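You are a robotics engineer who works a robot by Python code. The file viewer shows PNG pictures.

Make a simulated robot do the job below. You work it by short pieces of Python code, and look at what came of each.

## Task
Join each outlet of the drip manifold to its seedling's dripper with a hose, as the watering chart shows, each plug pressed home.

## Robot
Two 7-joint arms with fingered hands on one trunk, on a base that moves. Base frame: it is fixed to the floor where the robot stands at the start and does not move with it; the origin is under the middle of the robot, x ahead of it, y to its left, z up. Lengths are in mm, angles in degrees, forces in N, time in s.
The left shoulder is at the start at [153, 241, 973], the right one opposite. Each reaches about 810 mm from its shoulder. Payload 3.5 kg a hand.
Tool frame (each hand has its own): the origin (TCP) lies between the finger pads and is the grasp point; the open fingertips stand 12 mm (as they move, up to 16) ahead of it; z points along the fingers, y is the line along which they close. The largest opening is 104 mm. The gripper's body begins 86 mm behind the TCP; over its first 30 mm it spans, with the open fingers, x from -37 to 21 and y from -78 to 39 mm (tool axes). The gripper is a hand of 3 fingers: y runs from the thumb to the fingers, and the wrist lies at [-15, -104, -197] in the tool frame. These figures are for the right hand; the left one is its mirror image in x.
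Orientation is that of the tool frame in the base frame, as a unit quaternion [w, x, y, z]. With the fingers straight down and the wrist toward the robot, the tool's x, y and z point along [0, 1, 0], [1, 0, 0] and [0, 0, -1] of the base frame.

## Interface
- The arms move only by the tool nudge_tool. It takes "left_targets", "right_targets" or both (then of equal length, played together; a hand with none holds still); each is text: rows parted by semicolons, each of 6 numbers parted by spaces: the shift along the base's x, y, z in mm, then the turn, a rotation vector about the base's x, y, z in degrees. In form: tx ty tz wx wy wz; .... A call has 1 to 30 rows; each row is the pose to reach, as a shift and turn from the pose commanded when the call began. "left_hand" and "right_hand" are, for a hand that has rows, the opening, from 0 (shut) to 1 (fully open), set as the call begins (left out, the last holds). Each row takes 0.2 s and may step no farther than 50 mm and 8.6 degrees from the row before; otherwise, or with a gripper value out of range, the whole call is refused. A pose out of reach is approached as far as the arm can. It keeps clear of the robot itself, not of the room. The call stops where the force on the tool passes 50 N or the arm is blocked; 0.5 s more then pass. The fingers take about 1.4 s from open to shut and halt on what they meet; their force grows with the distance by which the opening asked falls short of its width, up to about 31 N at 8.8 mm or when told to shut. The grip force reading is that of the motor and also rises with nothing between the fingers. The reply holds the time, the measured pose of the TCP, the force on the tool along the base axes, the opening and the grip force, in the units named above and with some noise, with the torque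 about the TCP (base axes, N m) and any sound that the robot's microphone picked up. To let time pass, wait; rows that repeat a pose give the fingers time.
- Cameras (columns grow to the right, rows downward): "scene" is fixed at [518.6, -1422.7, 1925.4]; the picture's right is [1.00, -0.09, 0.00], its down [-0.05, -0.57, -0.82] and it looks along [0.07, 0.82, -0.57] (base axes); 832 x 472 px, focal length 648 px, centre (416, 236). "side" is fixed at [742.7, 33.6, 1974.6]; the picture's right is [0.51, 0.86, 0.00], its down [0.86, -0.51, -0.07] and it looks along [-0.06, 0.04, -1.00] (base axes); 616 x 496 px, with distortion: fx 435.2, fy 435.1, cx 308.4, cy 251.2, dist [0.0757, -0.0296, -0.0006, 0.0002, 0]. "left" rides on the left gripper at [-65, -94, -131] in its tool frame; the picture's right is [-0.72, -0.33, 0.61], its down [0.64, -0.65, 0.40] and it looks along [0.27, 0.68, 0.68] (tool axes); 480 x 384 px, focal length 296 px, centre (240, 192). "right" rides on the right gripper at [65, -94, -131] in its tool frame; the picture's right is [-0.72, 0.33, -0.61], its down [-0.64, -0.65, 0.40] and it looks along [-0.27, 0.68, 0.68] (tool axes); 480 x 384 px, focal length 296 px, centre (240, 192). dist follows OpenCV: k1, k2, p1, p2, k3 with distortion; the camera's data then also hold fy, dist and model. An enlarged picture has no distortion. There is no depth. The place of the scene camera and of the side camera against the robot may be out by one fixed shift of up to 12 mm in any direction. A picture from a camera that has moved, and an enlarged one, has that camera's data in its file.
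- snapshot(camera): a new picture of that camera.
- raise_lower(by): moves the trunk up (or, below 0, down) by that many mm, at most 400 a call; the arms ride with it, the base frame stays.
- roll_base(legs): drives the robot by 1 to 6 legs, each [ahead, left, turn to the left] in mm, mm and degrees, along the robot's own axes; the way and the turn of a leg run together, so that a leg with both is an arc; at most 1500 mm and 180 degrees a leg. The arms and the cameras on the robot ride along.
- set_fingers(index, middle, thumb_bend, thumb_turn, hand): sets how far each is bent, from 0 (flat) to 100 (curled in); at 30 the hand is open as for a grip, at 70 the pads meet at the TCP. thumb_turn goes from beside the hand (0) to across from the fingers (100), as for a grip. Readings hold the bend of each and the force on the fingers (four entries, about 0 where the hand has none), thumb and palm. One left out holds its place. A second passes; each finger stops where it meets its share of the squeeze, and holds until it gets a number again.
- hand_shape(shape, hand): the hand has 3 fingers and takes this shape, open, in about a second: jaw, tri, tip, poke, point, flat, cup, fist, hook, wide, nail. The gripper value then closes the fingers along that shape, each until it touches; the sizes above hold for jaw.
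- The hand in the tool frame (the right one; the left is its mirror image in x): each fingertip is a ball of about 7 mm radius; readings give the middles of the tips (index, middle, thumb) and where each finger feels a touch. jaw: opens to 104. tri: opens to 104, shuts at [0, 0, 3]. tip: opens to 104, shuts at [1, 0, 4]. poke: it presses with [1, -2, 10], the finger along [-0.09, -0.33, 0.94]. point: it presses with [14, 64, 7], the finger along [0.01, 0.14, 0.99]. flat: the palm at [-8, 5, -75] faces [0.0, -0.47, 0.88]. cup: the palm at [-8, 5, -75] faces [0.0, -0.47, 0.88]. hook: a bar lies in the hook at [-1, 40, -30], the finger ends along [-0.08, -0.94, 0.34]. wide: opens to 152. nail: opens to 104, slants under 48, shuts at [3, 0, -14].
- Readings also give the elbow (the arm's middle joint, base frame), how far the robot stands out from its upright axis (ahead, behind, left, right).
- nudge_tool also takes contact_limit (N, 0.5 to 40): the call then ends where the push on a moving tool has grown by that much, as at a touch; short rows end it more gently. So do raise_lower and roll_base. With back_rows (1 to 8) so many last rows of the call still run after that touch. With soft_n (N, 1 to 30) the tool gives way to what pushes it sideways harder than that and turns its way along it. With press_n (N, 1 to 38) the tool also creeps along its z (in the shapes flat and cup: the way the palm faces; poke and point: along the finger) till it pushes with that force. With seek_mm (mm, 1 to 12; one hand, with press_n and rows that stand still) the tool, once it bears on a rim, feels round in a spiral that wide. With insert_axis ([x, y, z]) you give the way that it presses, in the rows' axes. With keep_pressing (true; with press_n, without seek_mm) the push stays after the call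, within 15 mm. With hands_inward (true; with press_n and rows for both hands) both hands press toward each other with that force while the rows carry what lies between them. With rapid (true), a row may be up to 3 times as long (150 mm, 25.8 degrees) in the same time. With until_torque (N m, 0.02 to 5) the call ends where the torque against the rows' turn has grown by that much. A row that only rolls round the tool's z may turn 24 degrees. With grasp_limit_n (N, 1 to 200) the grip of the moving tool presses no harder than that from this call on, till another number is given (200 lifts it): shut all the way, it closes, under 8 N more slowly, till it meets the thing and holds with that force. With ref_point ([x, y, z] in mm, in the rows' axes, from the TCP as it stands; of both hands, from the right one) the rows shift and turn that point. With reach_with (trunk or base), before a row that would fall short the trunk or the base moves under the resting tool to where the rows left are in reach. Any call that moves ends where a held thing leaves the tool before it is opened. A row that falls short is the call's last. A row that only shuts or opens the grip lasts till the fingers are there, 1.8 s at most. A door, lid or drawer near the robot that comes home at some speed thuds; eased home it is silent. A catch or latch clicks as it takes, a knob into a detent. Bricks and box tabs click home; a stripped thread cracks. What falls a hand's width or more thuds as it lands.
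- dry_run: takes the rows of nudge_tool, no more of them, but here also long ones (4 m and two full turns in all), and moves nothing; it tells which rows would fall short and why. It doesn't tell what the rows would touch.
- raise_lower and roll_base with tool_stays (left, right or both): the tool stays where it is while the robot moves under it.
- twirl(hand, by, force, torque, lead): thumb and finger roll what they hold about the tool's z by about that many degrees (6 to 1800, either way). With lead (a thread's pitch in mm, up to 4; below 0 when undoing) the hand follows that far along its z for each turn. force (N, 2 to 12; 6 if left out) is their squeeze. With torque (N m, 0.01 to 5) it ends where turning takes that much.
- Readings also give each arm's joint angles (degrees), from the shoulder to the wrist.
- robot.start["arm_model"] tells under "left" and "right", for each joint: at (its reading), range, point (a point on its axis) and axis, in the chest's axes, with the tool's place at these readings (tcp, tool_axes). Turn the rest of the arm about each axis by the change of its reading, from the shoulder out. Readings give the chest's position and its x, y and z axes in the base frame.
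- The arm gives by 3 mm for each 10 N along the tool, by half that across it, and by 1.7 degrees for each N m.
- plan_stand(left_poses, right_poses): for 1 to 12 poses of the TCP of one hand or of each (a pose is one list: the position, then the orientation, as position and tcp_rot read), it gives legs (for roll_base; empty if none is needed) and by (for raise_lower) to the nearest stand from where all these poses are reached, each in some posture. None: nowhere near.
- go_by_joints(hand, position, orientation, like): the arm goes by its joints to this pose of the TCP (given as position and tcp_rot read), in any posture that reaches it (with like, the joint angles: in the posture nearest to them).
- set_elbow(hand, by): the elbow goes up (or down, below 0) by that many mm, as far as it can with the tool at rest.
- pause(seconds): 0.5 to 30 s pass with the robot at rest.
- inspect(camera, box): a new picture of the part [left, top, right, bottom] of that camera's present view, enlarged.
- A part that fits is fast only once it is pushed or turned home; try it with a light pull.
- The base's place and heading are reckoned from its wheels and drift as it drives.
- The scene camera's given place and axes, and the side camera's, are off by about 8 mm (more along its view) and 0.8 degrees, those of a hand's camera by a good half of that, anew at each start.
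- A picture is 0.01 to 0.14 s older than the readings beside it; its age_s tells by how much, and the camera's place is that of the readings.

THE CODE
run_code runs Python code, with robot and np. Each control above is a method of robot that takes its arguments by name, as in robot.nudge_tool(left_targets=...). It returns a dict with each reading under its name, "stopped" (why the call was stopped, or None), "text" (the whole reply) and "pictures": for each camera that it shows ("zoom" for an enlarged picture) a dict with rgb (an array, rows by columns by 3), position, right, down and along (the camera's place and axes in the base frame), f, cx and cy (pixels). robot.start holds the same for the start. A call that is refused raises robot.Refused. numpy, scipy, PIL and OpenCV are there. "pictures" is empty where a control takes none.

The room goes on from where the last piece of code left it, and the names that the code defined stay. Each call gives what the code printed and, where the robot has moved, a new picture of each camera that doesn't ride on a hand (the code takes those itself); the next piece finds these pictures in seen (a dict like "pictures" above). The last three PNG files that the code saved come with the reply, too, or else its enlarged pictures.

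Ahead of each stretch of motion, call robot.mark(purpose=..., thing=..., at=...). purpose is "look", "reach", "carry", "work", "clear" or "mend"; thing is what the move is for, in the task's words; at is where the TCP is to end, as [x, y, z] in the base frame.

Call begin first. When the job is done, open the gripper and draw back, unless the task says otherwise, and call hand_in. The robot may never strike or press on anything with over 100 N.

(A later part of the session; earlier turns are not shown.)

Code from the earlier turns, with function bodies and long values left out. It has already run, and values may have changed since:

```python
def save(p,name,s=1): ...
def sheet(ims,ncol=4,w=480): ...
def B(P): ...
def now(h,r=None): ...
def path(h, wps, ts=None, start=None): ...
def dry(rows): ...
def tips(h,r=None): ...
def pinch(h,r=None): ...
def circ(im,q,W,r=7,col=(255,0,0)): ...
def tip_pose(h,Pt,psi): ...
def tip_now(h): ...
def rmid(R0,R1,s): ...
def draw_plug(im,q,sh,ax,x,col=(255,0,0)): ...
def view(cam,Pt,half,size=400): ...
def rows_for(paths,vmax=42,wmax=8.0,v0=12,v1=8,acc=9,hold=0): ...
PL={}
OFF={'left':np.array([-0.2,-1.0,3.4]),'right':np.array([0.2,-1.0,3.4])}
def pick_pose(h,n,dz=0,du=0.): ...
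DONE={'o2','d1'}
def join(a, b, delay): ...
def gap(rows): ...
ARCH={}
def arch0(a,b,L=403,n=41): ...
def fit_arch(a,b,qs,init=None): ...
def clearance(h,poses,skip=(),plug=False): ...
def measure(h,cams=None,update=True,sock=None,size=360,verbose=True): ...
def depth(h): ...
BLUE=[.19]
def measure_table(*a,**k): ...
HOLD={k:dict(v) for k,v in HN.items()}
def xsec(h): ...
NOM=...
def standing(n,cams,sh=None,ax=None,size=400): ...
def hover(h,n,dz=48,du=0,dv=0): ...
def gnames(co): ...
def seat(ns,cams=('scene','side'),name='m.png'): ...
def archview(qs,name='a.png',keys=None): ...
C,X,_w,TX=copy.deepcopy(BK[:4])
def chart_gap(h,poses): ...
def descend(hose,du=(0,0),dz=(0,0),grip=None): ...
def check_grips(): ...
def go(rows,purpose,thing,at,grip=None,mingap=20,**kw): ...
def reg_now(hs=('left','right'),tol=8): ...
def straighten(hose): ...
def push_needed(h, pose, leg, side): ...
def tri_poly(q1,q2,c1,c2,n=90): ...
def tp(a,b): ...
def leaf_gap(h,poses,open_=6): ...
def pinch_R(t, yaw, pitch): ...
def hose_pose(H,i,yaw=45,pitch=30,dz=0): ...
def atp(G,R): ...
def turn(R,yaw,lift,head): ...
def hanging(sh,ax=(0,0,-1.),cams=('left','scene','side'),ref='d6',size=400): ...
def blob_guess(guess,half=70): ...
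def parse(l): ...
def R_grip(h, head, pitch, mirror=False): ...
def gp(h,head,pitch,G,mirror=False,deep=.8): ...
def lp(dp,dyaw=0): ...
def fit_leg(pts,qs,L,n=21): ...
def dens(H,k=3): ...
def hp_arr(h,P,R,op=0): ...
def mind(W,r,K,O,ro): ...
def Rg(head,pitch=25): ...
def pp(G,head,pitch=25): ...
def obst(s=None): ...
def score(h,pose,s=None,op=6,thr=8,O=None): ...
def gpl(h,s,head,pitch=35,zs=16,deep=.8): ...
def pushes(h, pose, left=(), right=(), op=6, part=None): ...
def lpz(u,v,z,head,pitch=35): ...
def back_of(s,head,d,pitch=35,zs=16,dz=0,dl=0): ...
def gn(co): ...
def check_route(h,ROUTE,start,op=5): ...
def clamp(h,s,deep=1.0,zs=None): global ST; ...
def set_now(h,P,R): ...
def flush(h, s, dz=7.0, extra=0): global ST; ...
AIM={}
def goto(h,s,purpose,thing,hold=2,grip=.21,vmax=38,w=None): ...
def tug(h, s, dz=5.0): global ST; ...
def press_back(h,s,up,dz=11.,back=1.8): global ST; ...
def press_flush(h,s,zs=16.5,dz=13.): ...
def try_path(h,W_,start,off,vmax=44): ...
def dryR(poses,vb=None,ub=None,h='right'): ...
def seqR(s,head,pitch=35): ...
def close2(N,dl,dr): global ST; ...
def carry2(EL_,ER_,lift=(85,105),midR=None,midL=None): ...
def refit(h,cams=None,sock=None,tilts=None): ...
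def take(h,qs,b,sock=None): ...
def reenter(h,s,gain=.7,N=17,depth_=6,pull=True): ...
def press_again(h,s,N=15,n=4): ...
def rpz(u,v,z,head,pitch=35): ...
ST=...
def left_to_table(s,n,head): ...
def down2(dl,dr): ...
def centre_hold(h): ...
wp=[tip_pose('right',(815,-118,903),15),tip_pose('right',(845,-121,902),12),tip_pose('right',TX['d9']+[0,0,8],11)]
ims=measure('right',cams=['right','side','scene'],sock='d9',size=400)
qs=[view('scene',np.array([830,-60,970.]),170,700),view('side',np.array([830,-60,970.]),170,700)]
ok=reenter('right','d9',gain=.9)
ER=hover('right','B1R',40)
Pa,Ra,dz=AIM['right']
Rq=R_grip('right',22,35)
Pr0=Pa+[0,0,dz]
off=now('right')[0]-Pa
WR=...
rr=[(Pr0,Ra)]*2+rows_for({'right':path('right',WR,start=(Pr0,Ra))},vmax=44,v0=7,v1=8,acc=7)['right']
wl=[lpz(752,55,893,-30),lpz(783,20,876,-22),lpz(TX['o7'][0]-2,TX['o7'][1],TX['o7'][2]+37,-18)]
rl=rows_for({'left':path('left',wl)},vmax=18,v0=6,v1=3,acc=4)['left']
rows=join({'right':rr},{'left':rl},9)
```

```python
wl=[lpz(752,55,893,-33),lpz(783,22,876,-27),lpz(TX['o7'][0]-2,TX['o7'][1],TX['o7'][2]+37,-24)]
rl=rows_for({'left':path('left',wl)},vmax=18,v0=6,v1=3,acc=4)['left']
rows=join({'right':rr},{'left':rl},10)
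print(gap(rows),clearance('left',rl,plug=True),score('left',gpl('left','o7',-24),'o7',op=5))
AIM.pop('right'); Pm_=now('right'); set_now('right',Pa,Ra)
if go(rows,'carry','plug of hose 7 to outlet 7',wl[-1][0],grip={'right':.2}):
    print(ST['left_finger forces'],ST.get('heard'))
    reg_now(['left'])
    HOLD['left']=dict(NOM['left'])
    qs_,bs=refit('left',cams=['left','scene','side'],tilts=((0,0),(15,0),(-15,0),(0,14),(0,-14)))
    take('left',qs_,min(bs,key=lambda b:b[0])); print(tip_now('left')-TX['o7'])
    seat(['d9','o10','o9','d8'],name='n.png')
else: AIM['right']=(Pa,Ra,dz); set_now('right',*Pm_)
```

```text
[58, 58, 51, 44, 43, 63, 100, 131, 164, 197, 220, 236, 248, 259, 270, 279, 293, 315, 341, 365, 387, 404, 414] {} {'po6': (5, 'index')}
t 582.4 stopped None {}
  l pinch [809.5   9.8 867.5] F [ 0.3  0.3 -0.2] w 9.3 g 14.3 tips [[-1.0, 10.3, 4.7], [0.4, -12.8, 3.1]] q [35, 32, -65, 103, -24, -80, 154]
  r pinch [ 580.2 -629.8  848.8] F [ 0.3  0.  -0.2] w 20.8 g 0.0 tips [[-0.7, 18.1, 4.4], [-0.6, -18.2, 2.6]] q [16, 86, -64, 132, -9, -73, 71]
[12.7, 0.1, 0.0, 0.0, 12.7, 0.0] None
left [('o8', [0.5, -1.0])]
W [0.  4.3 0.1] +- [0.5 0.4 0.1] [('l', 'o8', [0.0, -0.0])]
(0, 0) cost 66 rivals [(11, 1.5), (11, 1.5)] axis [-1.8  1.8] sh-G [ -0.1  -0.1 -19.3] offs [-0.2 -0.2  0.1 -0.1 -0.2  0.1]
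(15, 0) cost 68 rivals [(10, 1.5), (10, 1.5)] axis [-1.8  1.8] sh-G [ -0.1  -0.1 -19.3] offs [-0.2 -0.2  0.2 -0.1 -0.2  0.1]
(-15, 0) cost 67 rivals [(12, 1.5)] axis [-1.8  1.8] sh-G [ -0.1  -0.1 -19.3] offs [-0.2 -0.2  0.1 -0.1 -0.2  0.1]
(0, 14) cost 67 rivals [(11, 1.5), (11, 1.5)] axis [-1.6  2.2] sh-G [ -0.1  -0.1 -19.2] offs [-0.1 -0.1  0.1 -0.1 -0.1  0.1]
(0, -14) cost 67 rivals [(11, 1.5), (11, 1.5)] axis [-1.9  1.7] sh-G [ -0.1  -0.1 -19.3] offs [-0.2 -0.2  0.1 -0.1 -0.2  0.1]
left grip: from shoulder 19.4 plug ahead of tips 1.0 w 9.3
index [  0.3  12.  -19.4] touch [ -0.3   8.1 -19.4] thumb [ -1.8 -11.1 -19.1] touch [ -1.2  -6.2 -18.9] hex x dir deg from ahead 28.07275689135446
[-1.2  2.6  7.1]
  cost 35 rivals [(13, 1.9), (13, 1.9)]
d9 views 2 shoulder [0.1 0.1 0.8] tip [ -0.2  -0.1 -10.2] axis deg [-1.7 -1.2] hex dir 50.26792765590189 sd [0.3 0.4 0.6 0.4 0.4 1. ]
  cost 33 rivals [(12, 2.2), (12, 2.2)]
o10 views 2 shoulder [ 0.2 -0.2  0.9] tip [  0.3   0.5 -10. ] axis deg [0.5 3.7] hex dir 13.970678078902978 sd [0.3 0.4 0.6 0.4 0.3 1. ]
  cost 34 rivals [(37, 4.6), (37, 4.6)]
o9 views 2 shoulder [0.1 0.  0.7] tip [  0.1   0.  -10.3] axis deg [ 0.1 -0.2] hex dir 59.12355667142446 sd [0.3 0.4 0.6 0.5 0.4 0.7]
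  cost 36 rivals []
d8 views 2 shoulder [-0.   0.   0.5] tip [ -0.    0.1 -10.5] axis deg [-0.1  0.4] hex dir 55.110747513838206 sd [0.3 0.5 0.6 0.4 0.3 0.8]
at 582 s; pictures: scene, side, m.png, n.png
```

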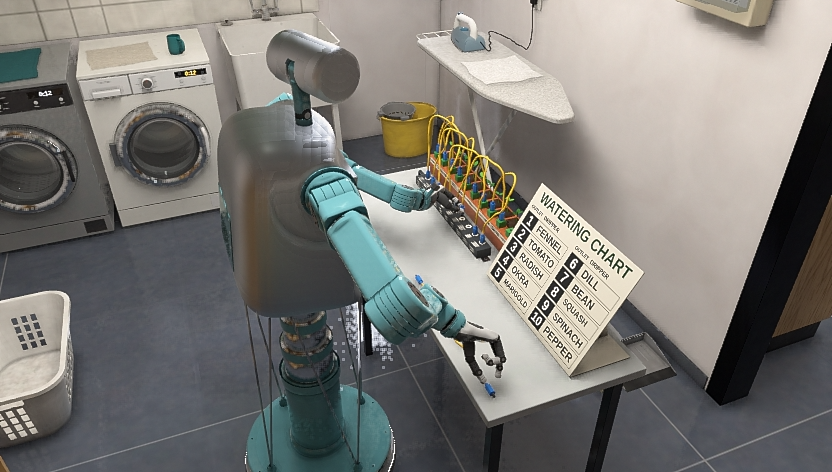

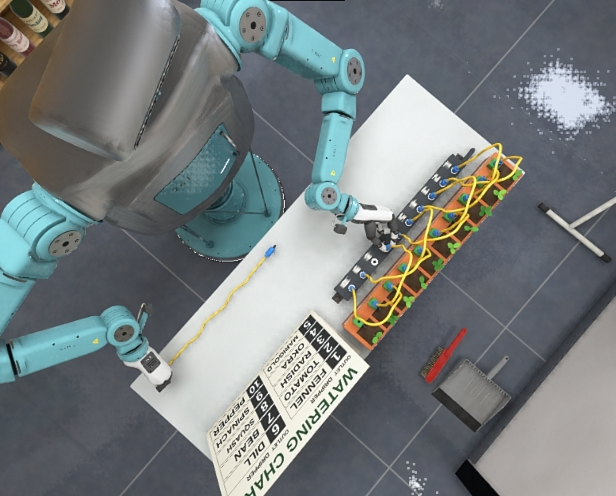

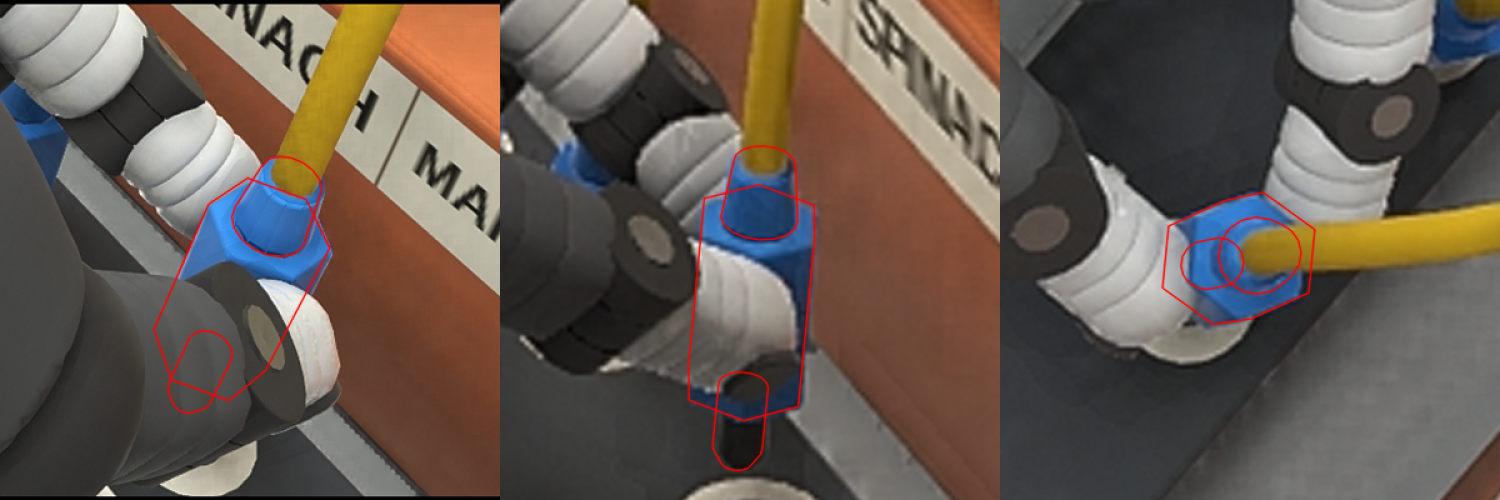

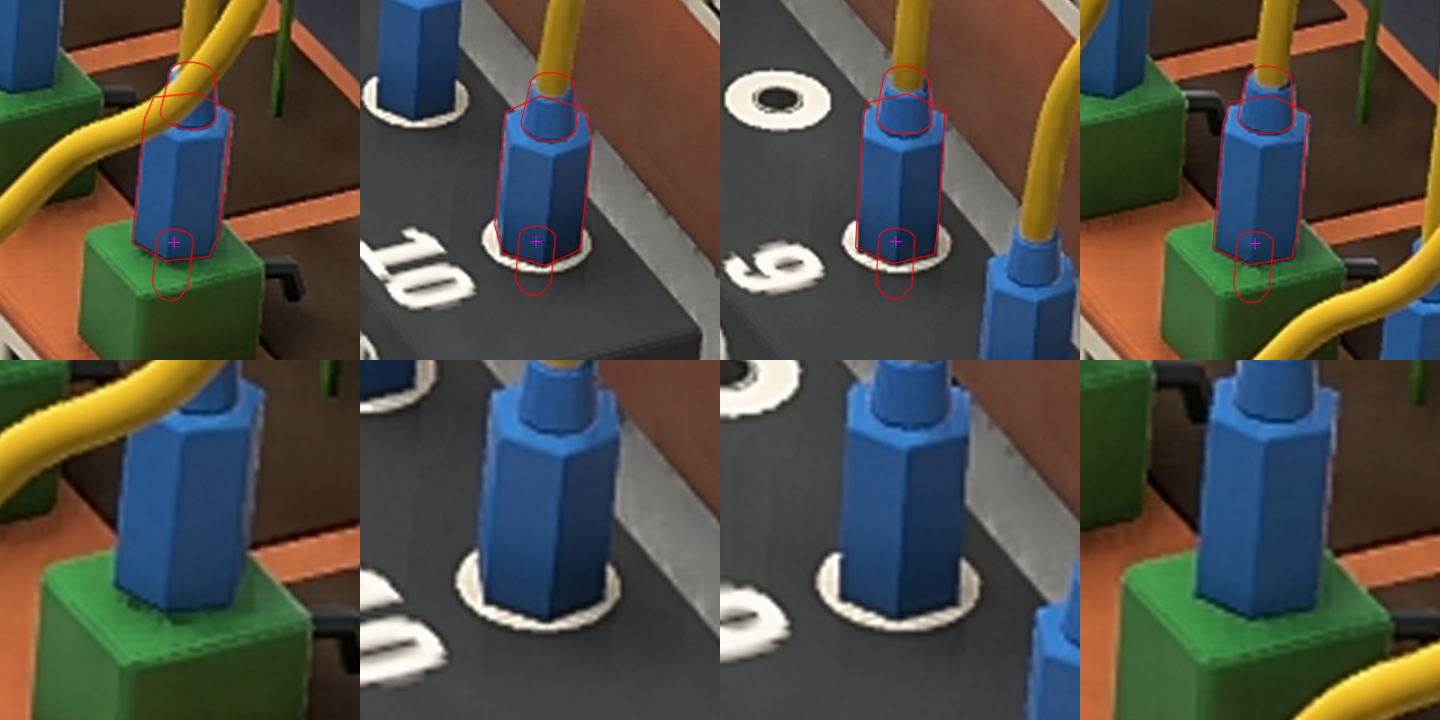

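```python
ok=reenter('left','o7',gain=.8); print(ok,ST['left_grip_width'],ST['left_gripper_force'],ST['left_finger forces'],tips('left')[[0,2]].tolist())
if ok: print(press_again('left','o7',N=16),tips('left')[[0,2]].tolist())
```

```text
t 583.9 stopped None {}
  l pinch [809.4   6.8 855. ] F [-1.  -0.5  2.5] w 9.2 g 24.6 tips [[-1.0, 10.3, 4.7], [0.4, -12.8, 3.1]]
tip [ 0.6 -1.  -5.4] None
press: None 585.5 heard snap
tip [  0.1  -0.9 -14.6] F [-1.7  1.8 13.7] 7.8 31.4
pull: moved [ 0.1 -2.1  3.2] F [-1.2 -2.5 -6.7] mean [-0.35, -0.15, -1.52] None None
True 7.3 30.5 [27.5, 0.0, 0.0, 0.1, 29.6, 0.1] [[-1.0, 10.3, 4.7], [2.3, -11.2, 2.0]]
press: None 587.8 heard None
moved [-0.3  3.3 -2.8] F [-5.   1.6 12.2] w 7.8 30.9 [29.2, 0.1, 0.1, 0.0, 31.8, 0.0]
True [[-1.0, 10.3, 4.7], [-0.6, -10.7, 1.9]]
at 588 s; pictures: scene, side
```

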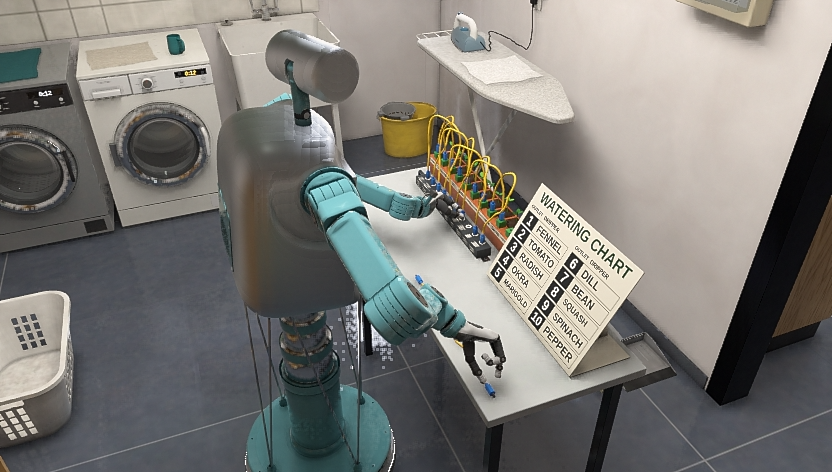

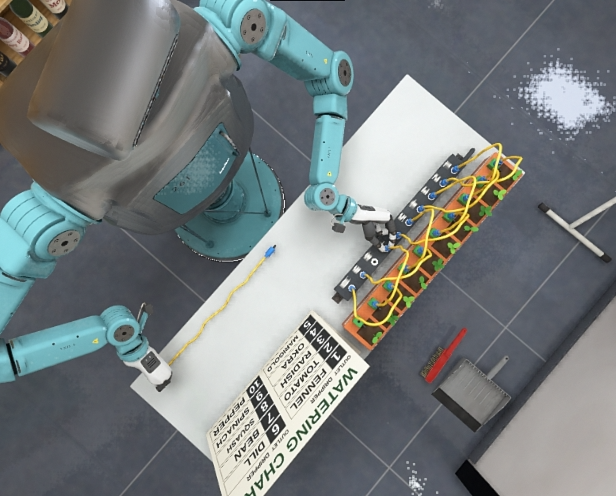

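```python
keep=(ST['left_position'],ST['left_tcp_rot'])
DONE.discard('o7'); r_,ims=standing('o7',['scene','side'],sh=TX['o7']+[0,0,.8]); DONE.add('o7')
ims.append(view('scene',TX['o7']+[0,0,4],13,400)['rgb']); save(sheet(ims,3,400),'m.png')
W_=left_to_table('o7','B1L',-24); print(W_ is not None)
```

```text
cost 53 rivals [(107, 6.3), (107, 6.3)]
o7 views 2 shoulder [0.2 0.3 0.6] tip [ -0.2   0.4 -10.4] axis deg [-2.5  0.4] hex dir 1.4084879796701275 sd [0.3 0.5 0.6 0.7 0.5 1. ]
late 21 left hand would fall short: row 14, 15, 16, 17, 18, 19, 20, 21, 22, 23 (row 14: the arm would meet the robot's body; short by 8.0 mm and 4.0 degrees; no clear p {'plug o6': (9, 'index', 0), 'hose o6': (13, 'index', 0)}
early 22 every row is in reach {'plug o6': (10, 'index', 0), 'hose o6': (13, 'index', 0)}
mid 20 left hand would fall short: row 16, 17, 18, 19, 20, 21, 22 (row 16: the arm would meet the robot's body; short by 20.0 mm and 6.0 degrees; no clear posture reac {'plug o6': (10, 'index', 0), 'hose o6': (13, 'index', 0)}
True
at 588 s; pictures: scene, side, m.png
```

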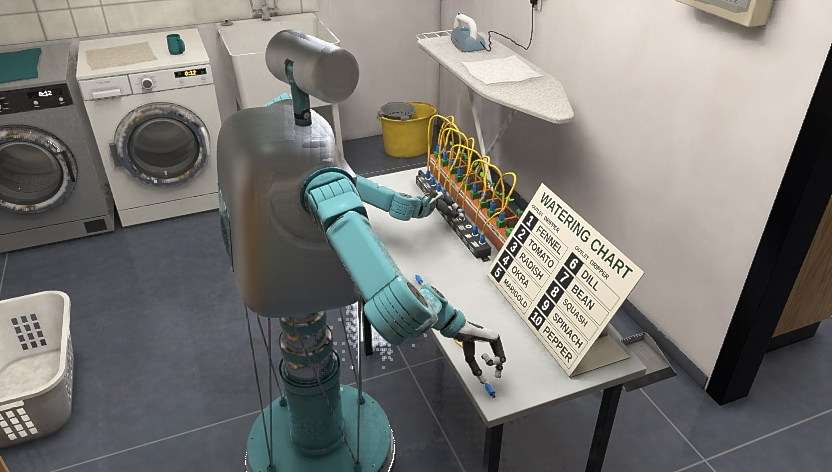

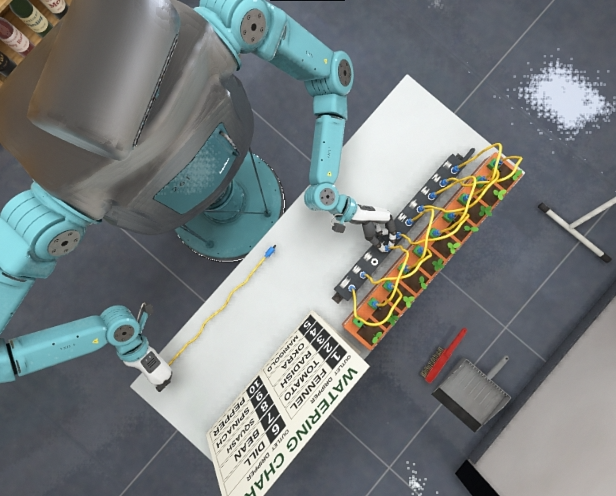

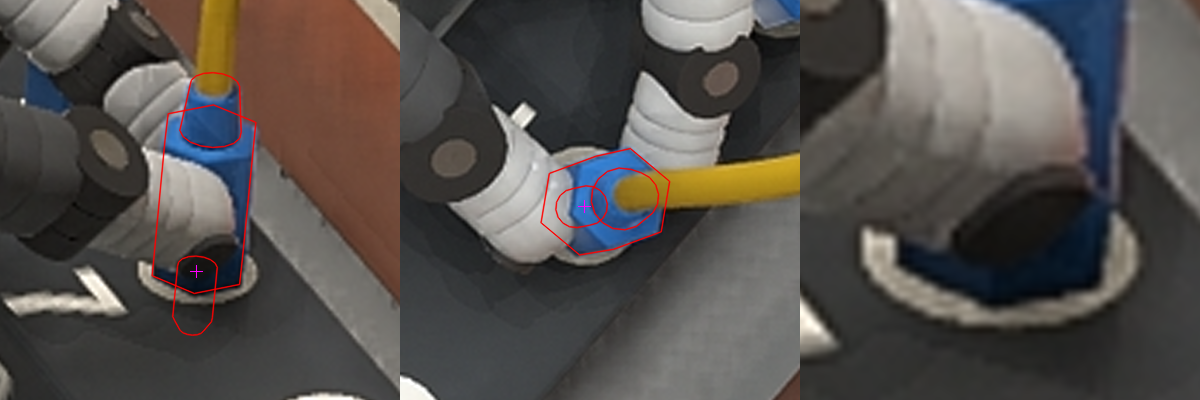

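```python
goto('left',None,'clear','let go of outlet 7 and go to the last hose',w=W_,vmax=44,grip=.21)
seat(['o7','d9'],name='n.png')
qs=[view('scene',np.array([850,-80,970.]),190,800),view('side',np.array([850,-80,970.]),180,800)]
A0=arch0('o7','d9'); A0[:,0]-=15*np.sin(np.linspace(0,np.pi,len(A0)))**2
fit_arch('o7','d9',qs,init=A0); fit_arch('o9','d6',qs,init=ARCH['o9']); fit_arch('o10','d8',qs,init=ARCH['o10']); archview(qs,keys=['o7','o9','o10'])
print(ARCH['o7'][::4],ARCH['o10'][::3])
ims=measure_table('B1L',['left','scene','side'])
ims2=measure_table('B1R',['right','scene','side'])
print(PL['B1L'],PL['B1R'],pinch('left'),pinch('right'))
save(sheet(list(ims)+list(ims2),3,400),'m.png')
```

```text
t 593.7 stopped None {}
  l pinch [ 579.1 -204.8  846.2] F [-0.4  0.  -0.2] w 22.7 g 0.1 tips [[-0.2, 18.1, 4.6], [-0.2, -19.4, 3.1]] q [75, -22, -119, 87, 47, -115, 103]
  r pinch [ 580.1 -632.3  848.6] F [ 0.2 -0.3 -0.4] w 20.8 g 0.1 tips [[-0.7, 18.1, 4.4], [-0.6, -18.2, 2.6]] q [16, 86, -64, 132, -9, -73, 71]
  cost 37 rivals []
o7 views 2 shoulder [0.2 0.1 0.7] tip [  0.1  -0.1 -10.3] axis deg [-0.6 -0.9] hex dir 58.4127738385658 sd [0.3 0.5 0.6 0.5 0.3 0.7]
  cost 34 rivals [(14, 1.6), (14, 1.6)]
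d9 views 2 shoulder [0.1 0.1 0.8] tip [ -0.2  -0.1 -10.2] axis deg [-1.5 -0.9] hex dir 50.14008167648841 sd [0.3 0.4 0.6 0.4 0.4 1. ]
[[ 809.1    7.2  862.2]
 [ 814.6   10.5  902.5]
 [ 825.3   22.6  940.1]
 [ 832.8   31.1  978.4]
 [ 829.3   13.  1013.4]
 [ 837.4  -18.7 1038.6]
 [ 849.7  -56.3 1047.5]
 [ 866.5  -91.4 1037.3]
 [ 872.2 -113.7 1004.5]
 [ 872.4 -123.8  965.1]
 [ 870.2 -126.9  924.5]] [[ 809.2 -130.9  862.1]
 [ 811.1 -136.9  891.4]
 [ 820.3 -147.4  917.9]
 [ 831.4 -162.4  941.5]
 [ 842.5 -178.8  964. ]
 [ 852.1 -180.4  992.2]
 [ 863.2 -178.7 1020. ]
 [ 877.8 -168.7 1043.9]
 [ 887.  -141.6 1048.1]
 [ 884.1 -114.6 1036.1]
 [ 885.7  -89.9 1019. ]
 [ 881.8  -76.4  992.9]
 [ 874.3  -71.1  964.3]
 [ 870.4  -69.5  934.6]]
  cost 127 rivals [(92, 1.3), (92, 1.3)]
B1L views 3 shift [-2.3  0.3  0.2] axis [0.  0.9] roll 11 sd [0.2 0.3 0.3 0.6 0.5 2. ] offs [ 0.6 -1.3 -0.8 -0.6 -0.6 -0.4]
  cost 68 rivals []
B1R views 2 shift [-0.8 -0.7 -0.9] axis [-1.6  0.6] roll 51 sd [0.3 0.4 0.3 0.6 0.5 1.2] offs [ 0.7 -0.1 -0.9 -0.1]
(array([ 580.7, -187.3,  809.7]), array([0., 1., 0.])) (array([ 579.1, -645.1,  808.5]), array([-0., -1.,  0.])) [ 579.1 -204.8  846.2] [ 580.1 -632.3  848.6]
at 594 s; pictures: scene, side, n.png, a.png, m.png
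```

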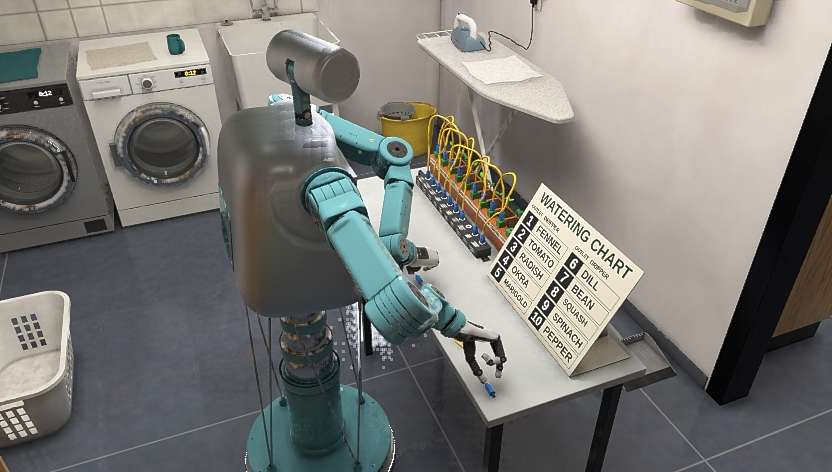

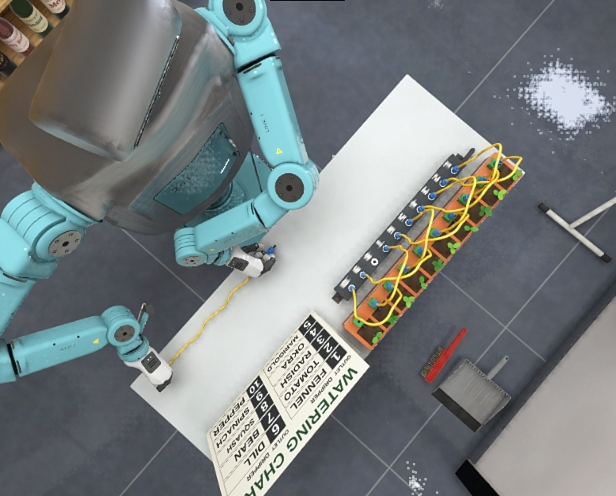

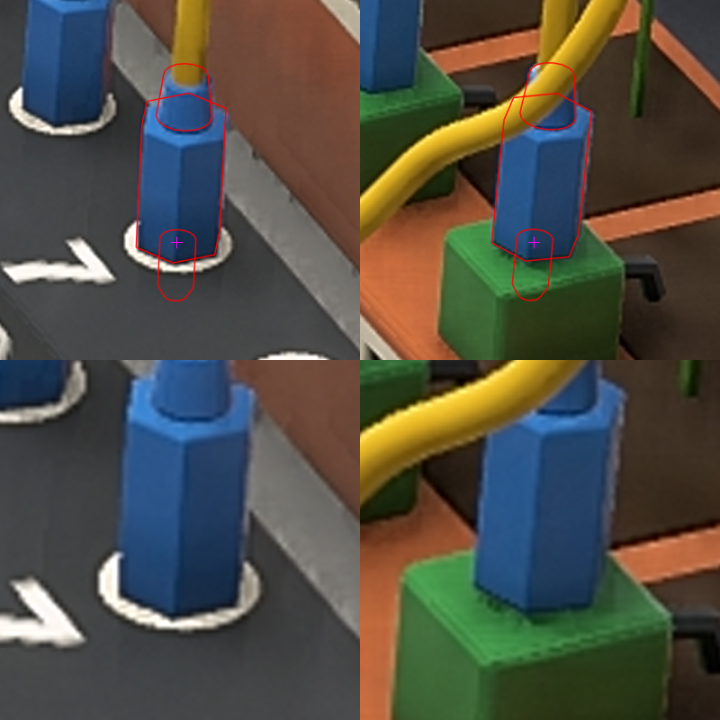

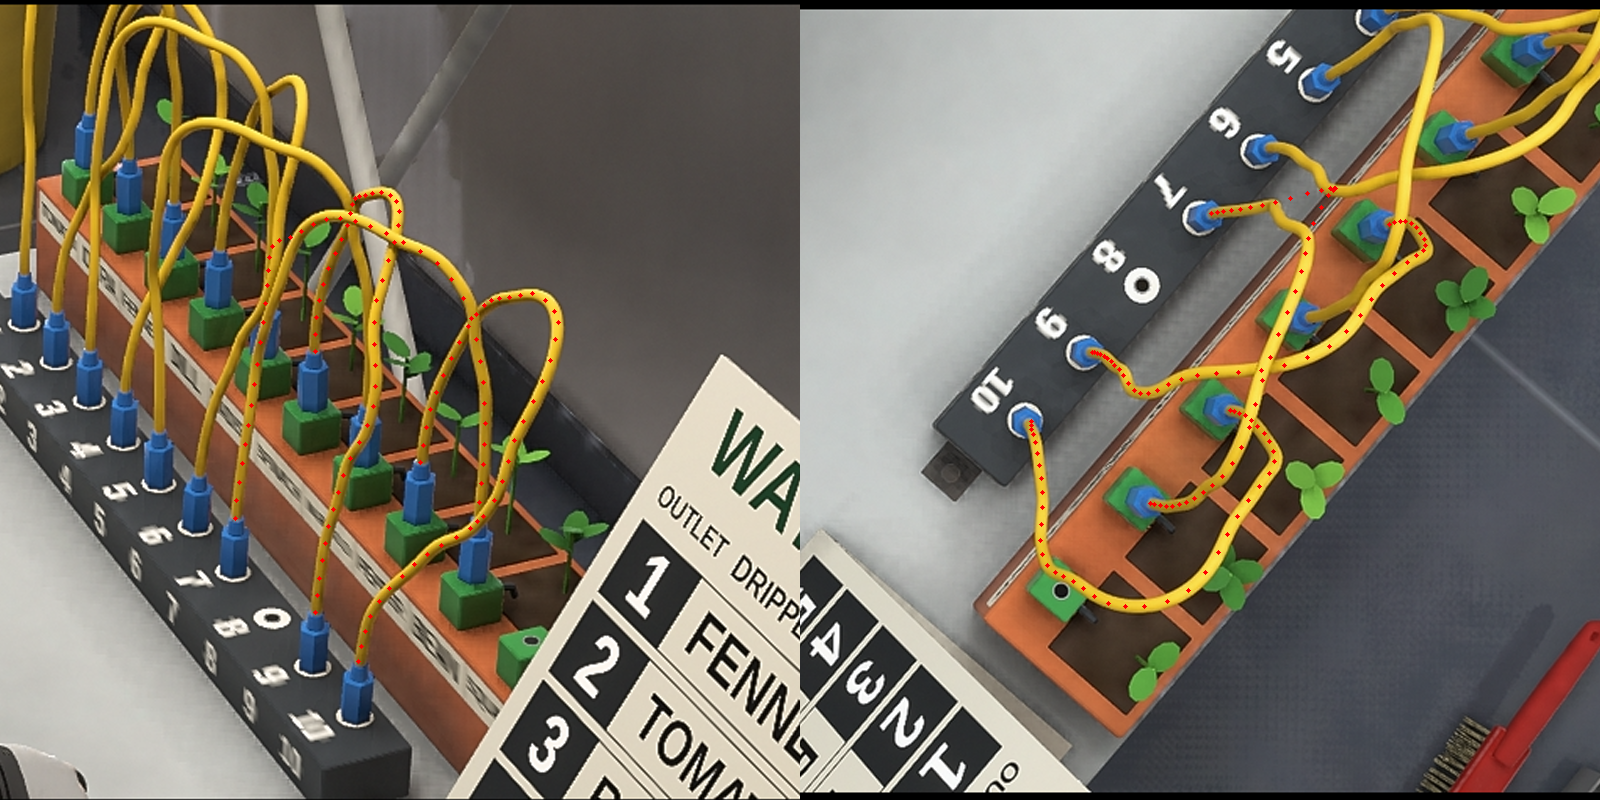

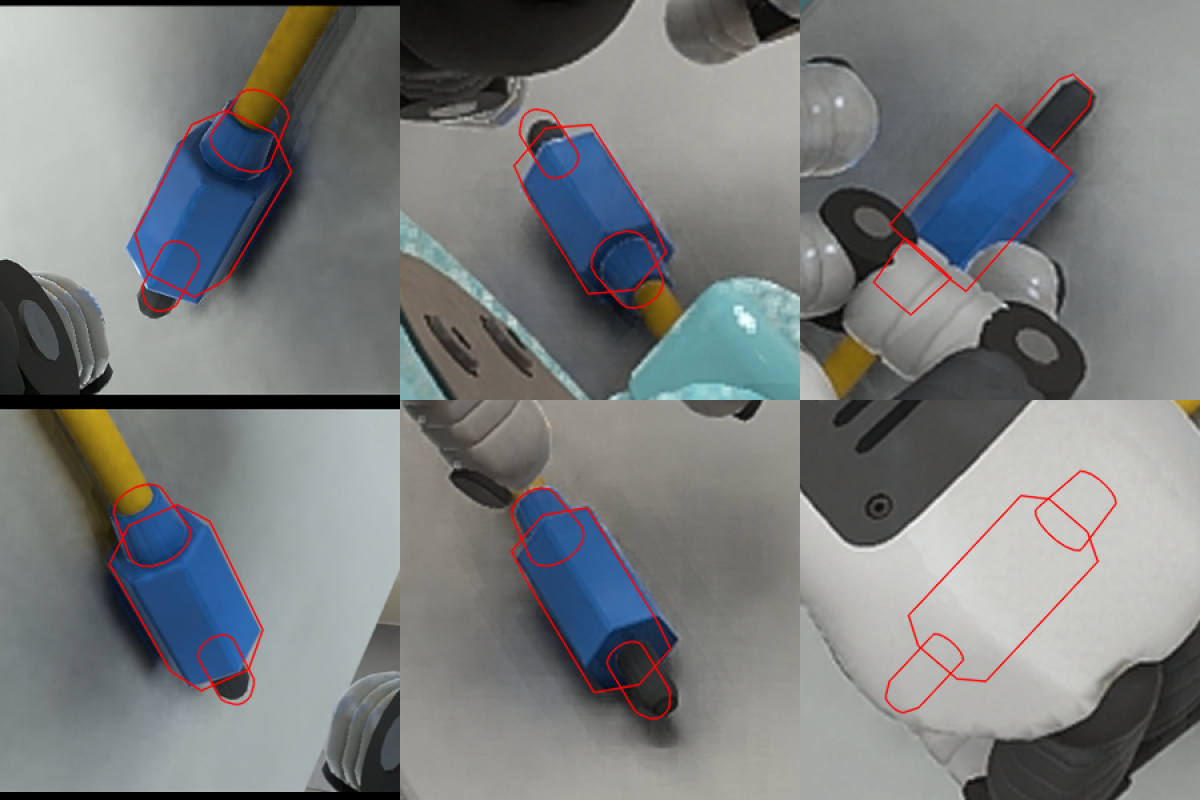

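```python
straighten('B1')
N=descend('B1',du=(.5,.2),dz=(-.3,-1.5))
print(ST['left_bend'],ST['right_bend'])
save(sheet([view(c,PL[N[h_]][0]-15*PL[N[h_]][1],32,400)['rgb'] for h_,c in (('left','left'),('left','side'),('right','right'),('right','scene'))],4,400),'m.png')
```

```text
t 594.9 stopped None {}
  l pinch [ 582.6 -201.6  809.7] F [-0.7 -1.9  7. ] w 22.5 g 0.0 tips [[-0.2, 18.1, 4.6], [2.3, -19.0, 2.7]] q [66, -20, -118, 81, 36, -114, 98]
  r pinch [ 577.8 -629.5  807.7] F [-0.6  1.5  5.3] w 20.6 g 0.1 tips [[-0.4, 16.8, 3.9], [-1.9, -18.1, 3.0]] q [14, 80, -65, 126, -13, -71, 72]
left [0.7, 0.1, 0.0, 0.0, 6.2, 0.1] [[-3.0, 19.2, 12.3], None, [-0.4, -21.8, 12.3]] pinch-plug [1.9 1.3 0. ]
right [0.3, 0.1, 0.1, 0.0, 5.1, 0.0] [[2.6, 19.3, 13.0], None, [2.0, -21.7, 11.7]] pinch-plug [-1.3  0.1 -0.8]
[61.0, 93.0, 62.0, 100.0] [61.0, 93.0, 62.0, 100.0]
at 595 s; pictures: scene, side, m.png
```

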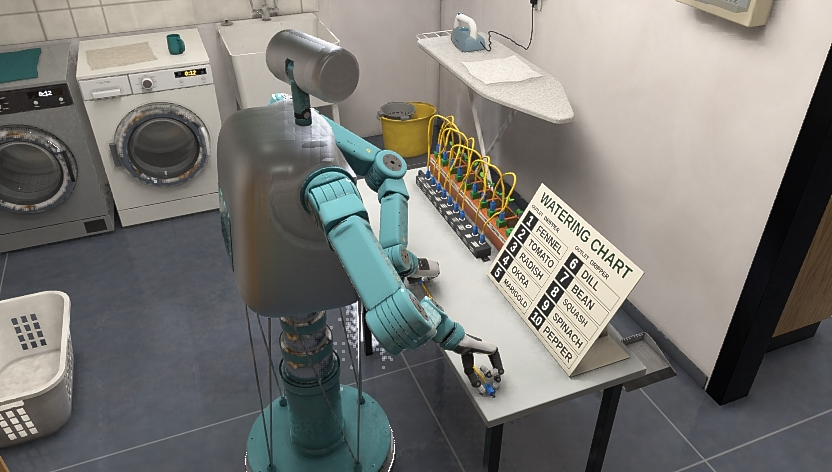

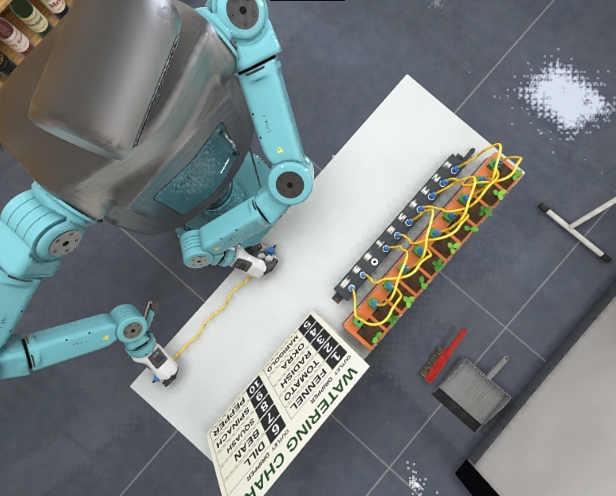

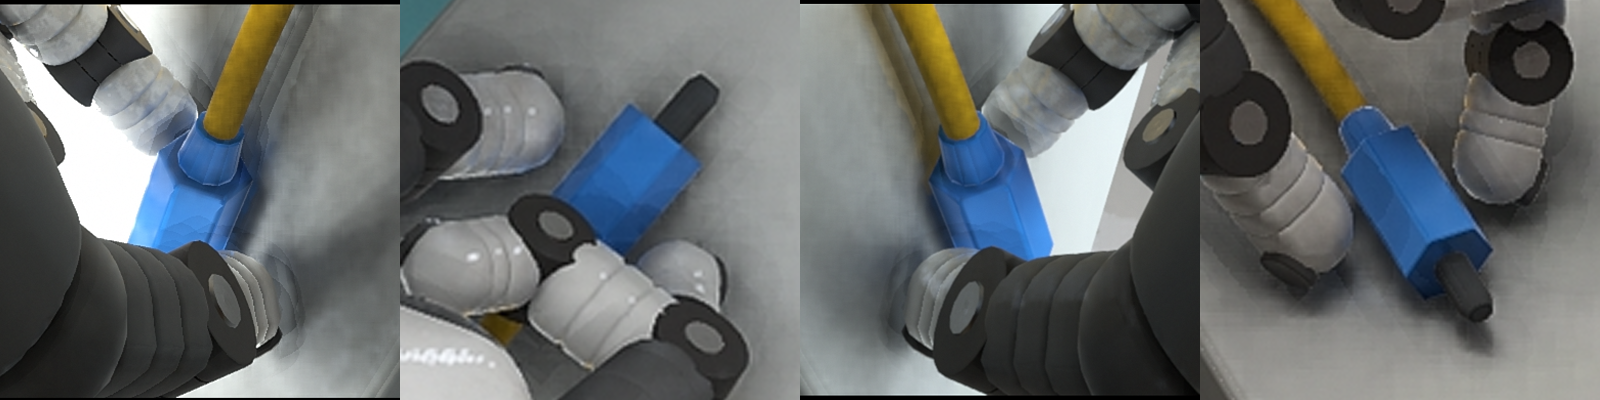

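```python
print(N, now('left'), now('right'))
```

```text
{'left': 'B1L', 'right': 'B1R'} (array([ 582.9, -204.5,  812.1]), array([[ 0. ,  1. ,  0. ],
       [ 0.8, -0. ,  0.6],
       [ 0.6,  0. , -0.8]])) (array([ 578.3, -626.6,  809.9]), array([[-0. ,  1. ,  0. ],
       [ 0.8,  0. , -0.6],
       [-0.6,  0. , -0.8]]))
at 595 s; pictures: none, as the robot has not moved
```

```python
close2(N,(0.5,0,1.0),(0.6,0,0.9))
check_grips()
```

```text
t 596.3 stopped None {}
  l pinch [ 583.4 -202.1  808.6] F [ 0.9 -0.1  4.3] w 7.2 g 30.9 tips [[-0.7, 12.4, 4.0], [0.9, -11.1, 2.7]]
  r pinch [ 578.2 -627.4  808.5] F [1.2 0.1 2.1] w 8.1 g 30.8 tips [[1.0, 10.1, 3.8], [-1.1, -11.8, 1.9]]
left grip from shoulder 14.3 off axis [ 3.1  0.  -1.5] w 7.2 forces [30.9, 0.1, 0.0, 0.0, 29.0, 0.0]
right grip from shoulder 17.4 off axis [-0.7  0.  -0.2] w 8.1 forces [29.9, 0.0, 0.0, 0.1, 29.3, 0.0]
  cost 221 rivals [(0, 0.9), (0, 1.2)]
left views 3 shift [-2.  -1.9 -1.5] sd [0.3 0.4 0.4 0.8 1.  1.6] offs [-0.  -0.   0.1 -0.4 -1.4 -0. ] tip [ 579.9 -179.8  798.1] axis deg [-4.3 53.7]
left grip: from shoulder 13.4 plug ahead of tips 1.8 w 7.2
index [  0.8  13.4 -14.9] touch [  1.2  10.2 -13.5] thumb [ -4.7  -9.4 -12.5] touch [ -3.7  -4.8 -11.6] hex x dir deg from ahead 32.942981552661124
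  cost 63 rivals []
right views 3 shift [ 1.2  0.5 -1.6] sd [0.3 0.3 0.4 0.9 0.7 1.1] offs [ 0.5 -0.3 -0.4  0.4  0.  -0.1] tip [ 580.9 -655.6  806.7] axis deg [  3.  -57.2]
right grip: from shoulder 17.2 plug ahead of tips 1.8 w 8.1
index [ -0.6   9.8 -17.3] touch [ -0.8   6.3 -16.5] thumb [ -2.9 -12.2 -17.4] touch [ -1.9  -7.9 -16.9] hex x dir deg from ahead 21.273071507253157
at 596 s; pictures: scene, side, m.png
```

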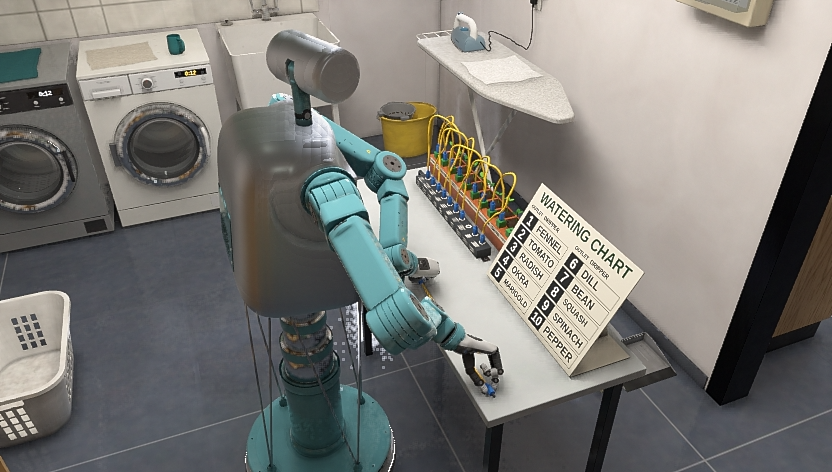

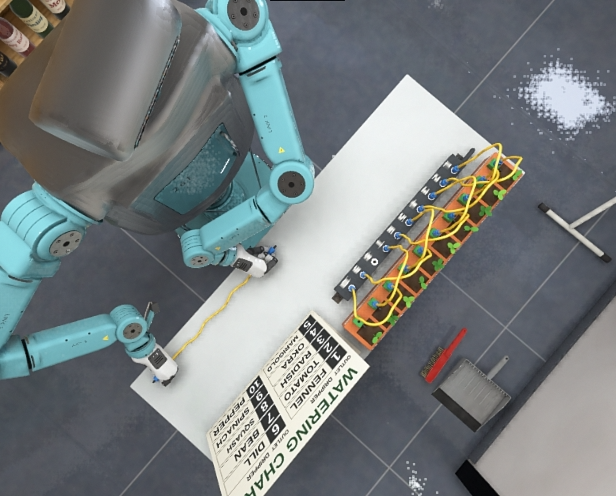

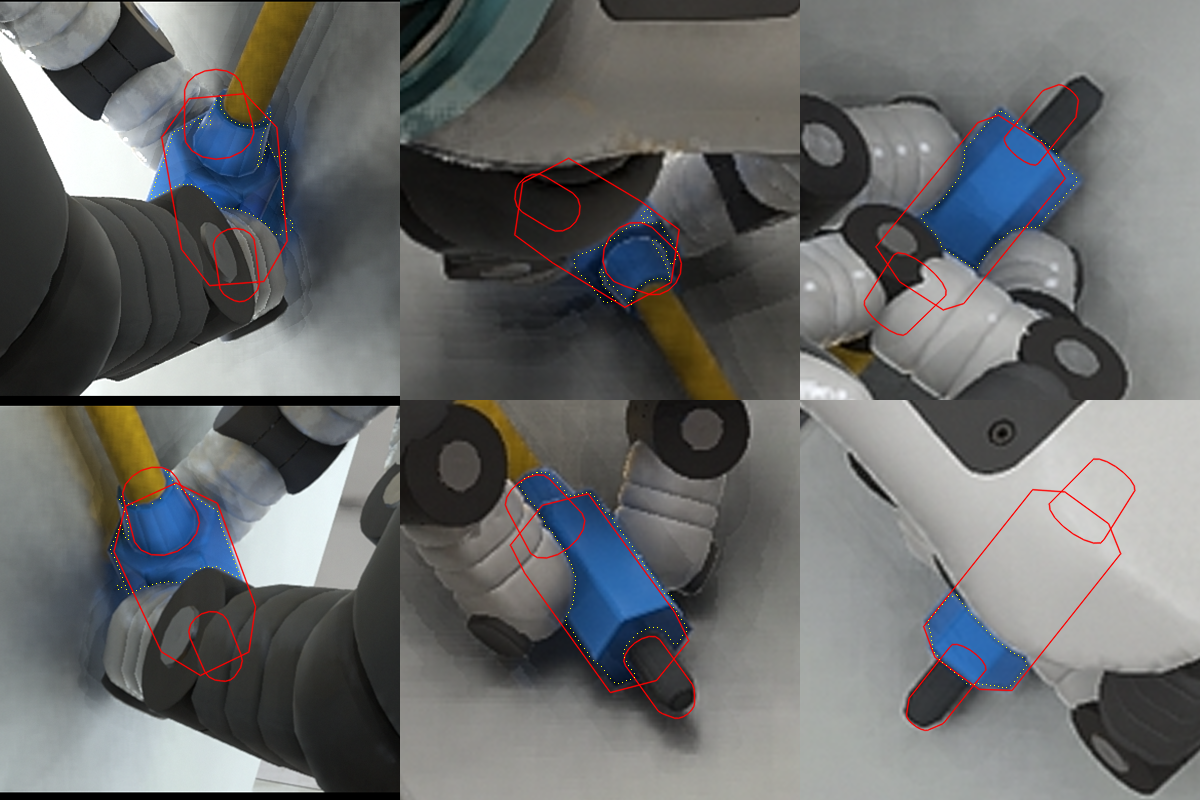

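```python
BLUE[0]=.33
qs,best=refit('left',['left','side','scene'],tilts=((0,0),(-8,0),(8,0),(0,6),(0,-6)))
BLUE[0]=.19
b=min(best,key=lambda b:b[0]); take('left',qs,b); print(HOLD['left'], b)
```

```text
(0, 0) cost 201 rivals [(10, 2.7), (11, 3.2)] axis [-5.6 65.4] sh-G [-2.9 11.7 -7.7] offs [ 0.2  0.2 -1.3 -0.1  0.5 -0.6]
(-8, 0) cost 214 rivals [(62, 25.4)] axis [-0.5 71.2] sh-G [-2.  12.3 -6.2] offs [-0.3 -0.2 -1.1  0.3 -0.5 -0.3]
(8, 0) cost 181 rivals [(18, 5.2), (18, 5.2)] axis [ 2.5 57.9] sh-G [ -1.2  11.  -10.2] offs [ 0.3 -0.2 -0.7  0.8 -0.9 -1. ]
(0, 6) cost 210 rivals [] axis [-1.6 70.2] sh-G [-2.2 12.3 -6.6] offs [-0.1 -0.2 -1.2  0.2 -0.3 -0.3]
(0, -6) cost 200 rivals [(10, 2.6), (12, 3.1)] axis [-5.7 65.5] sh-G [-2.9 11.8 -7.7] offs [ 0.2  0.2 -1.3 -0.1  0.5 -0.6]
left grip: from shoulder 14.3 plug ahead of tips 2.9 w 7.2
index [ -2.2  13.6 -14.3] touch [ -1.5  10.3 -13.1] thumb [ -3.6  -9.9 -15.1] touch [ -3.7  -5.3 -13.6] hex x dir deg from ahead 5.887649895419685
{'sh': array([ 3.2, -1.1, 18. ]), 'ax': array([0.4, 0. , 0.9]), 'x': array([-0.4,  0.9,  0.2])} (181, array([ 582.2, -191.1,  798.4]), array([ 0. ,  0.8, -0.5]), array([ 0.9, -0.3, -0.3]))
at 596 s; pictures: m.png
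```

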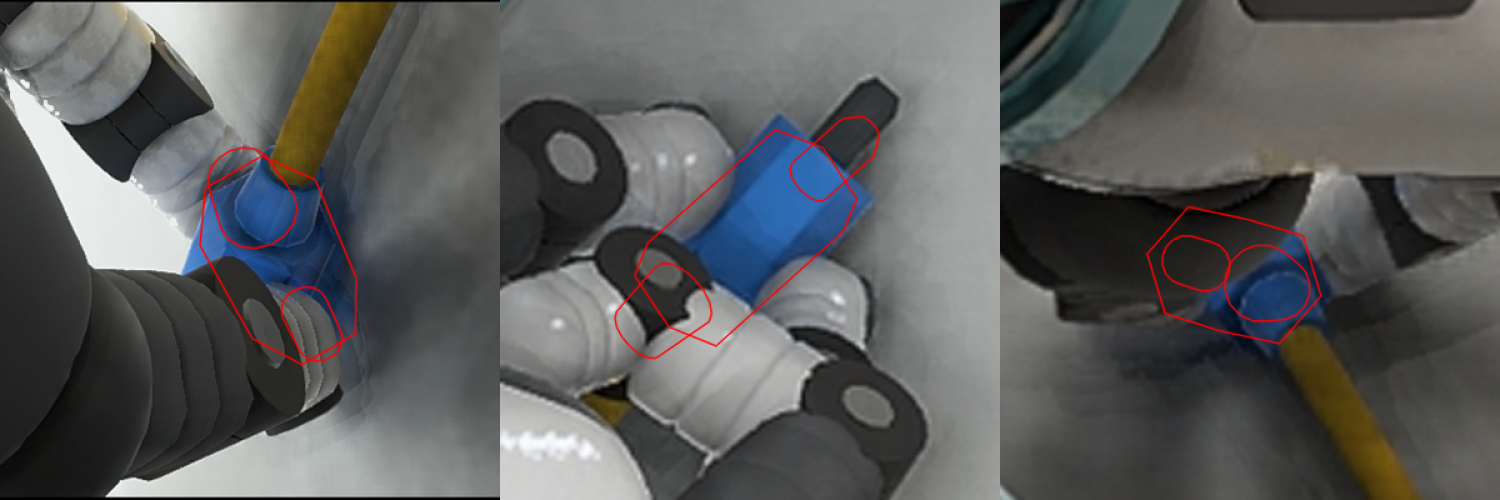

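```python
HOLD['left']=dict(NOM['left'])
P,R=now('left'); G=pinch('left'); ims=[]
for c in ('left','side','scene'):
    q=view(c,G,30,500); im=q['rgb'].copy(); Hh=HOLD['left']
    draw_plug(im,q,B(P+R@Hh['sh']),B(R@Hh['ax']),B(R@Hh['x']))
    for t in tips('left')[[0,2]]: circ(im,q,B(P+R@t),7,(0,255,255))
    ims.append(im)
save(sheet(ims,3,500),'m.png'); print(P+R@Hh['sh'],R@Hh['ax'],PL['B1L'],OFF)
```

```text
[ 582.1 -186.2  808.5] [0. 1. 0.] (array([ 580.7, -187.3,  809.7]), array([0., 1., 0.])) {'left': array([-0.2, -1. ,  3.4]), 'right': array([ 0.2, -1. ,  3.4])}
at 596 s; pictures: m.png
```

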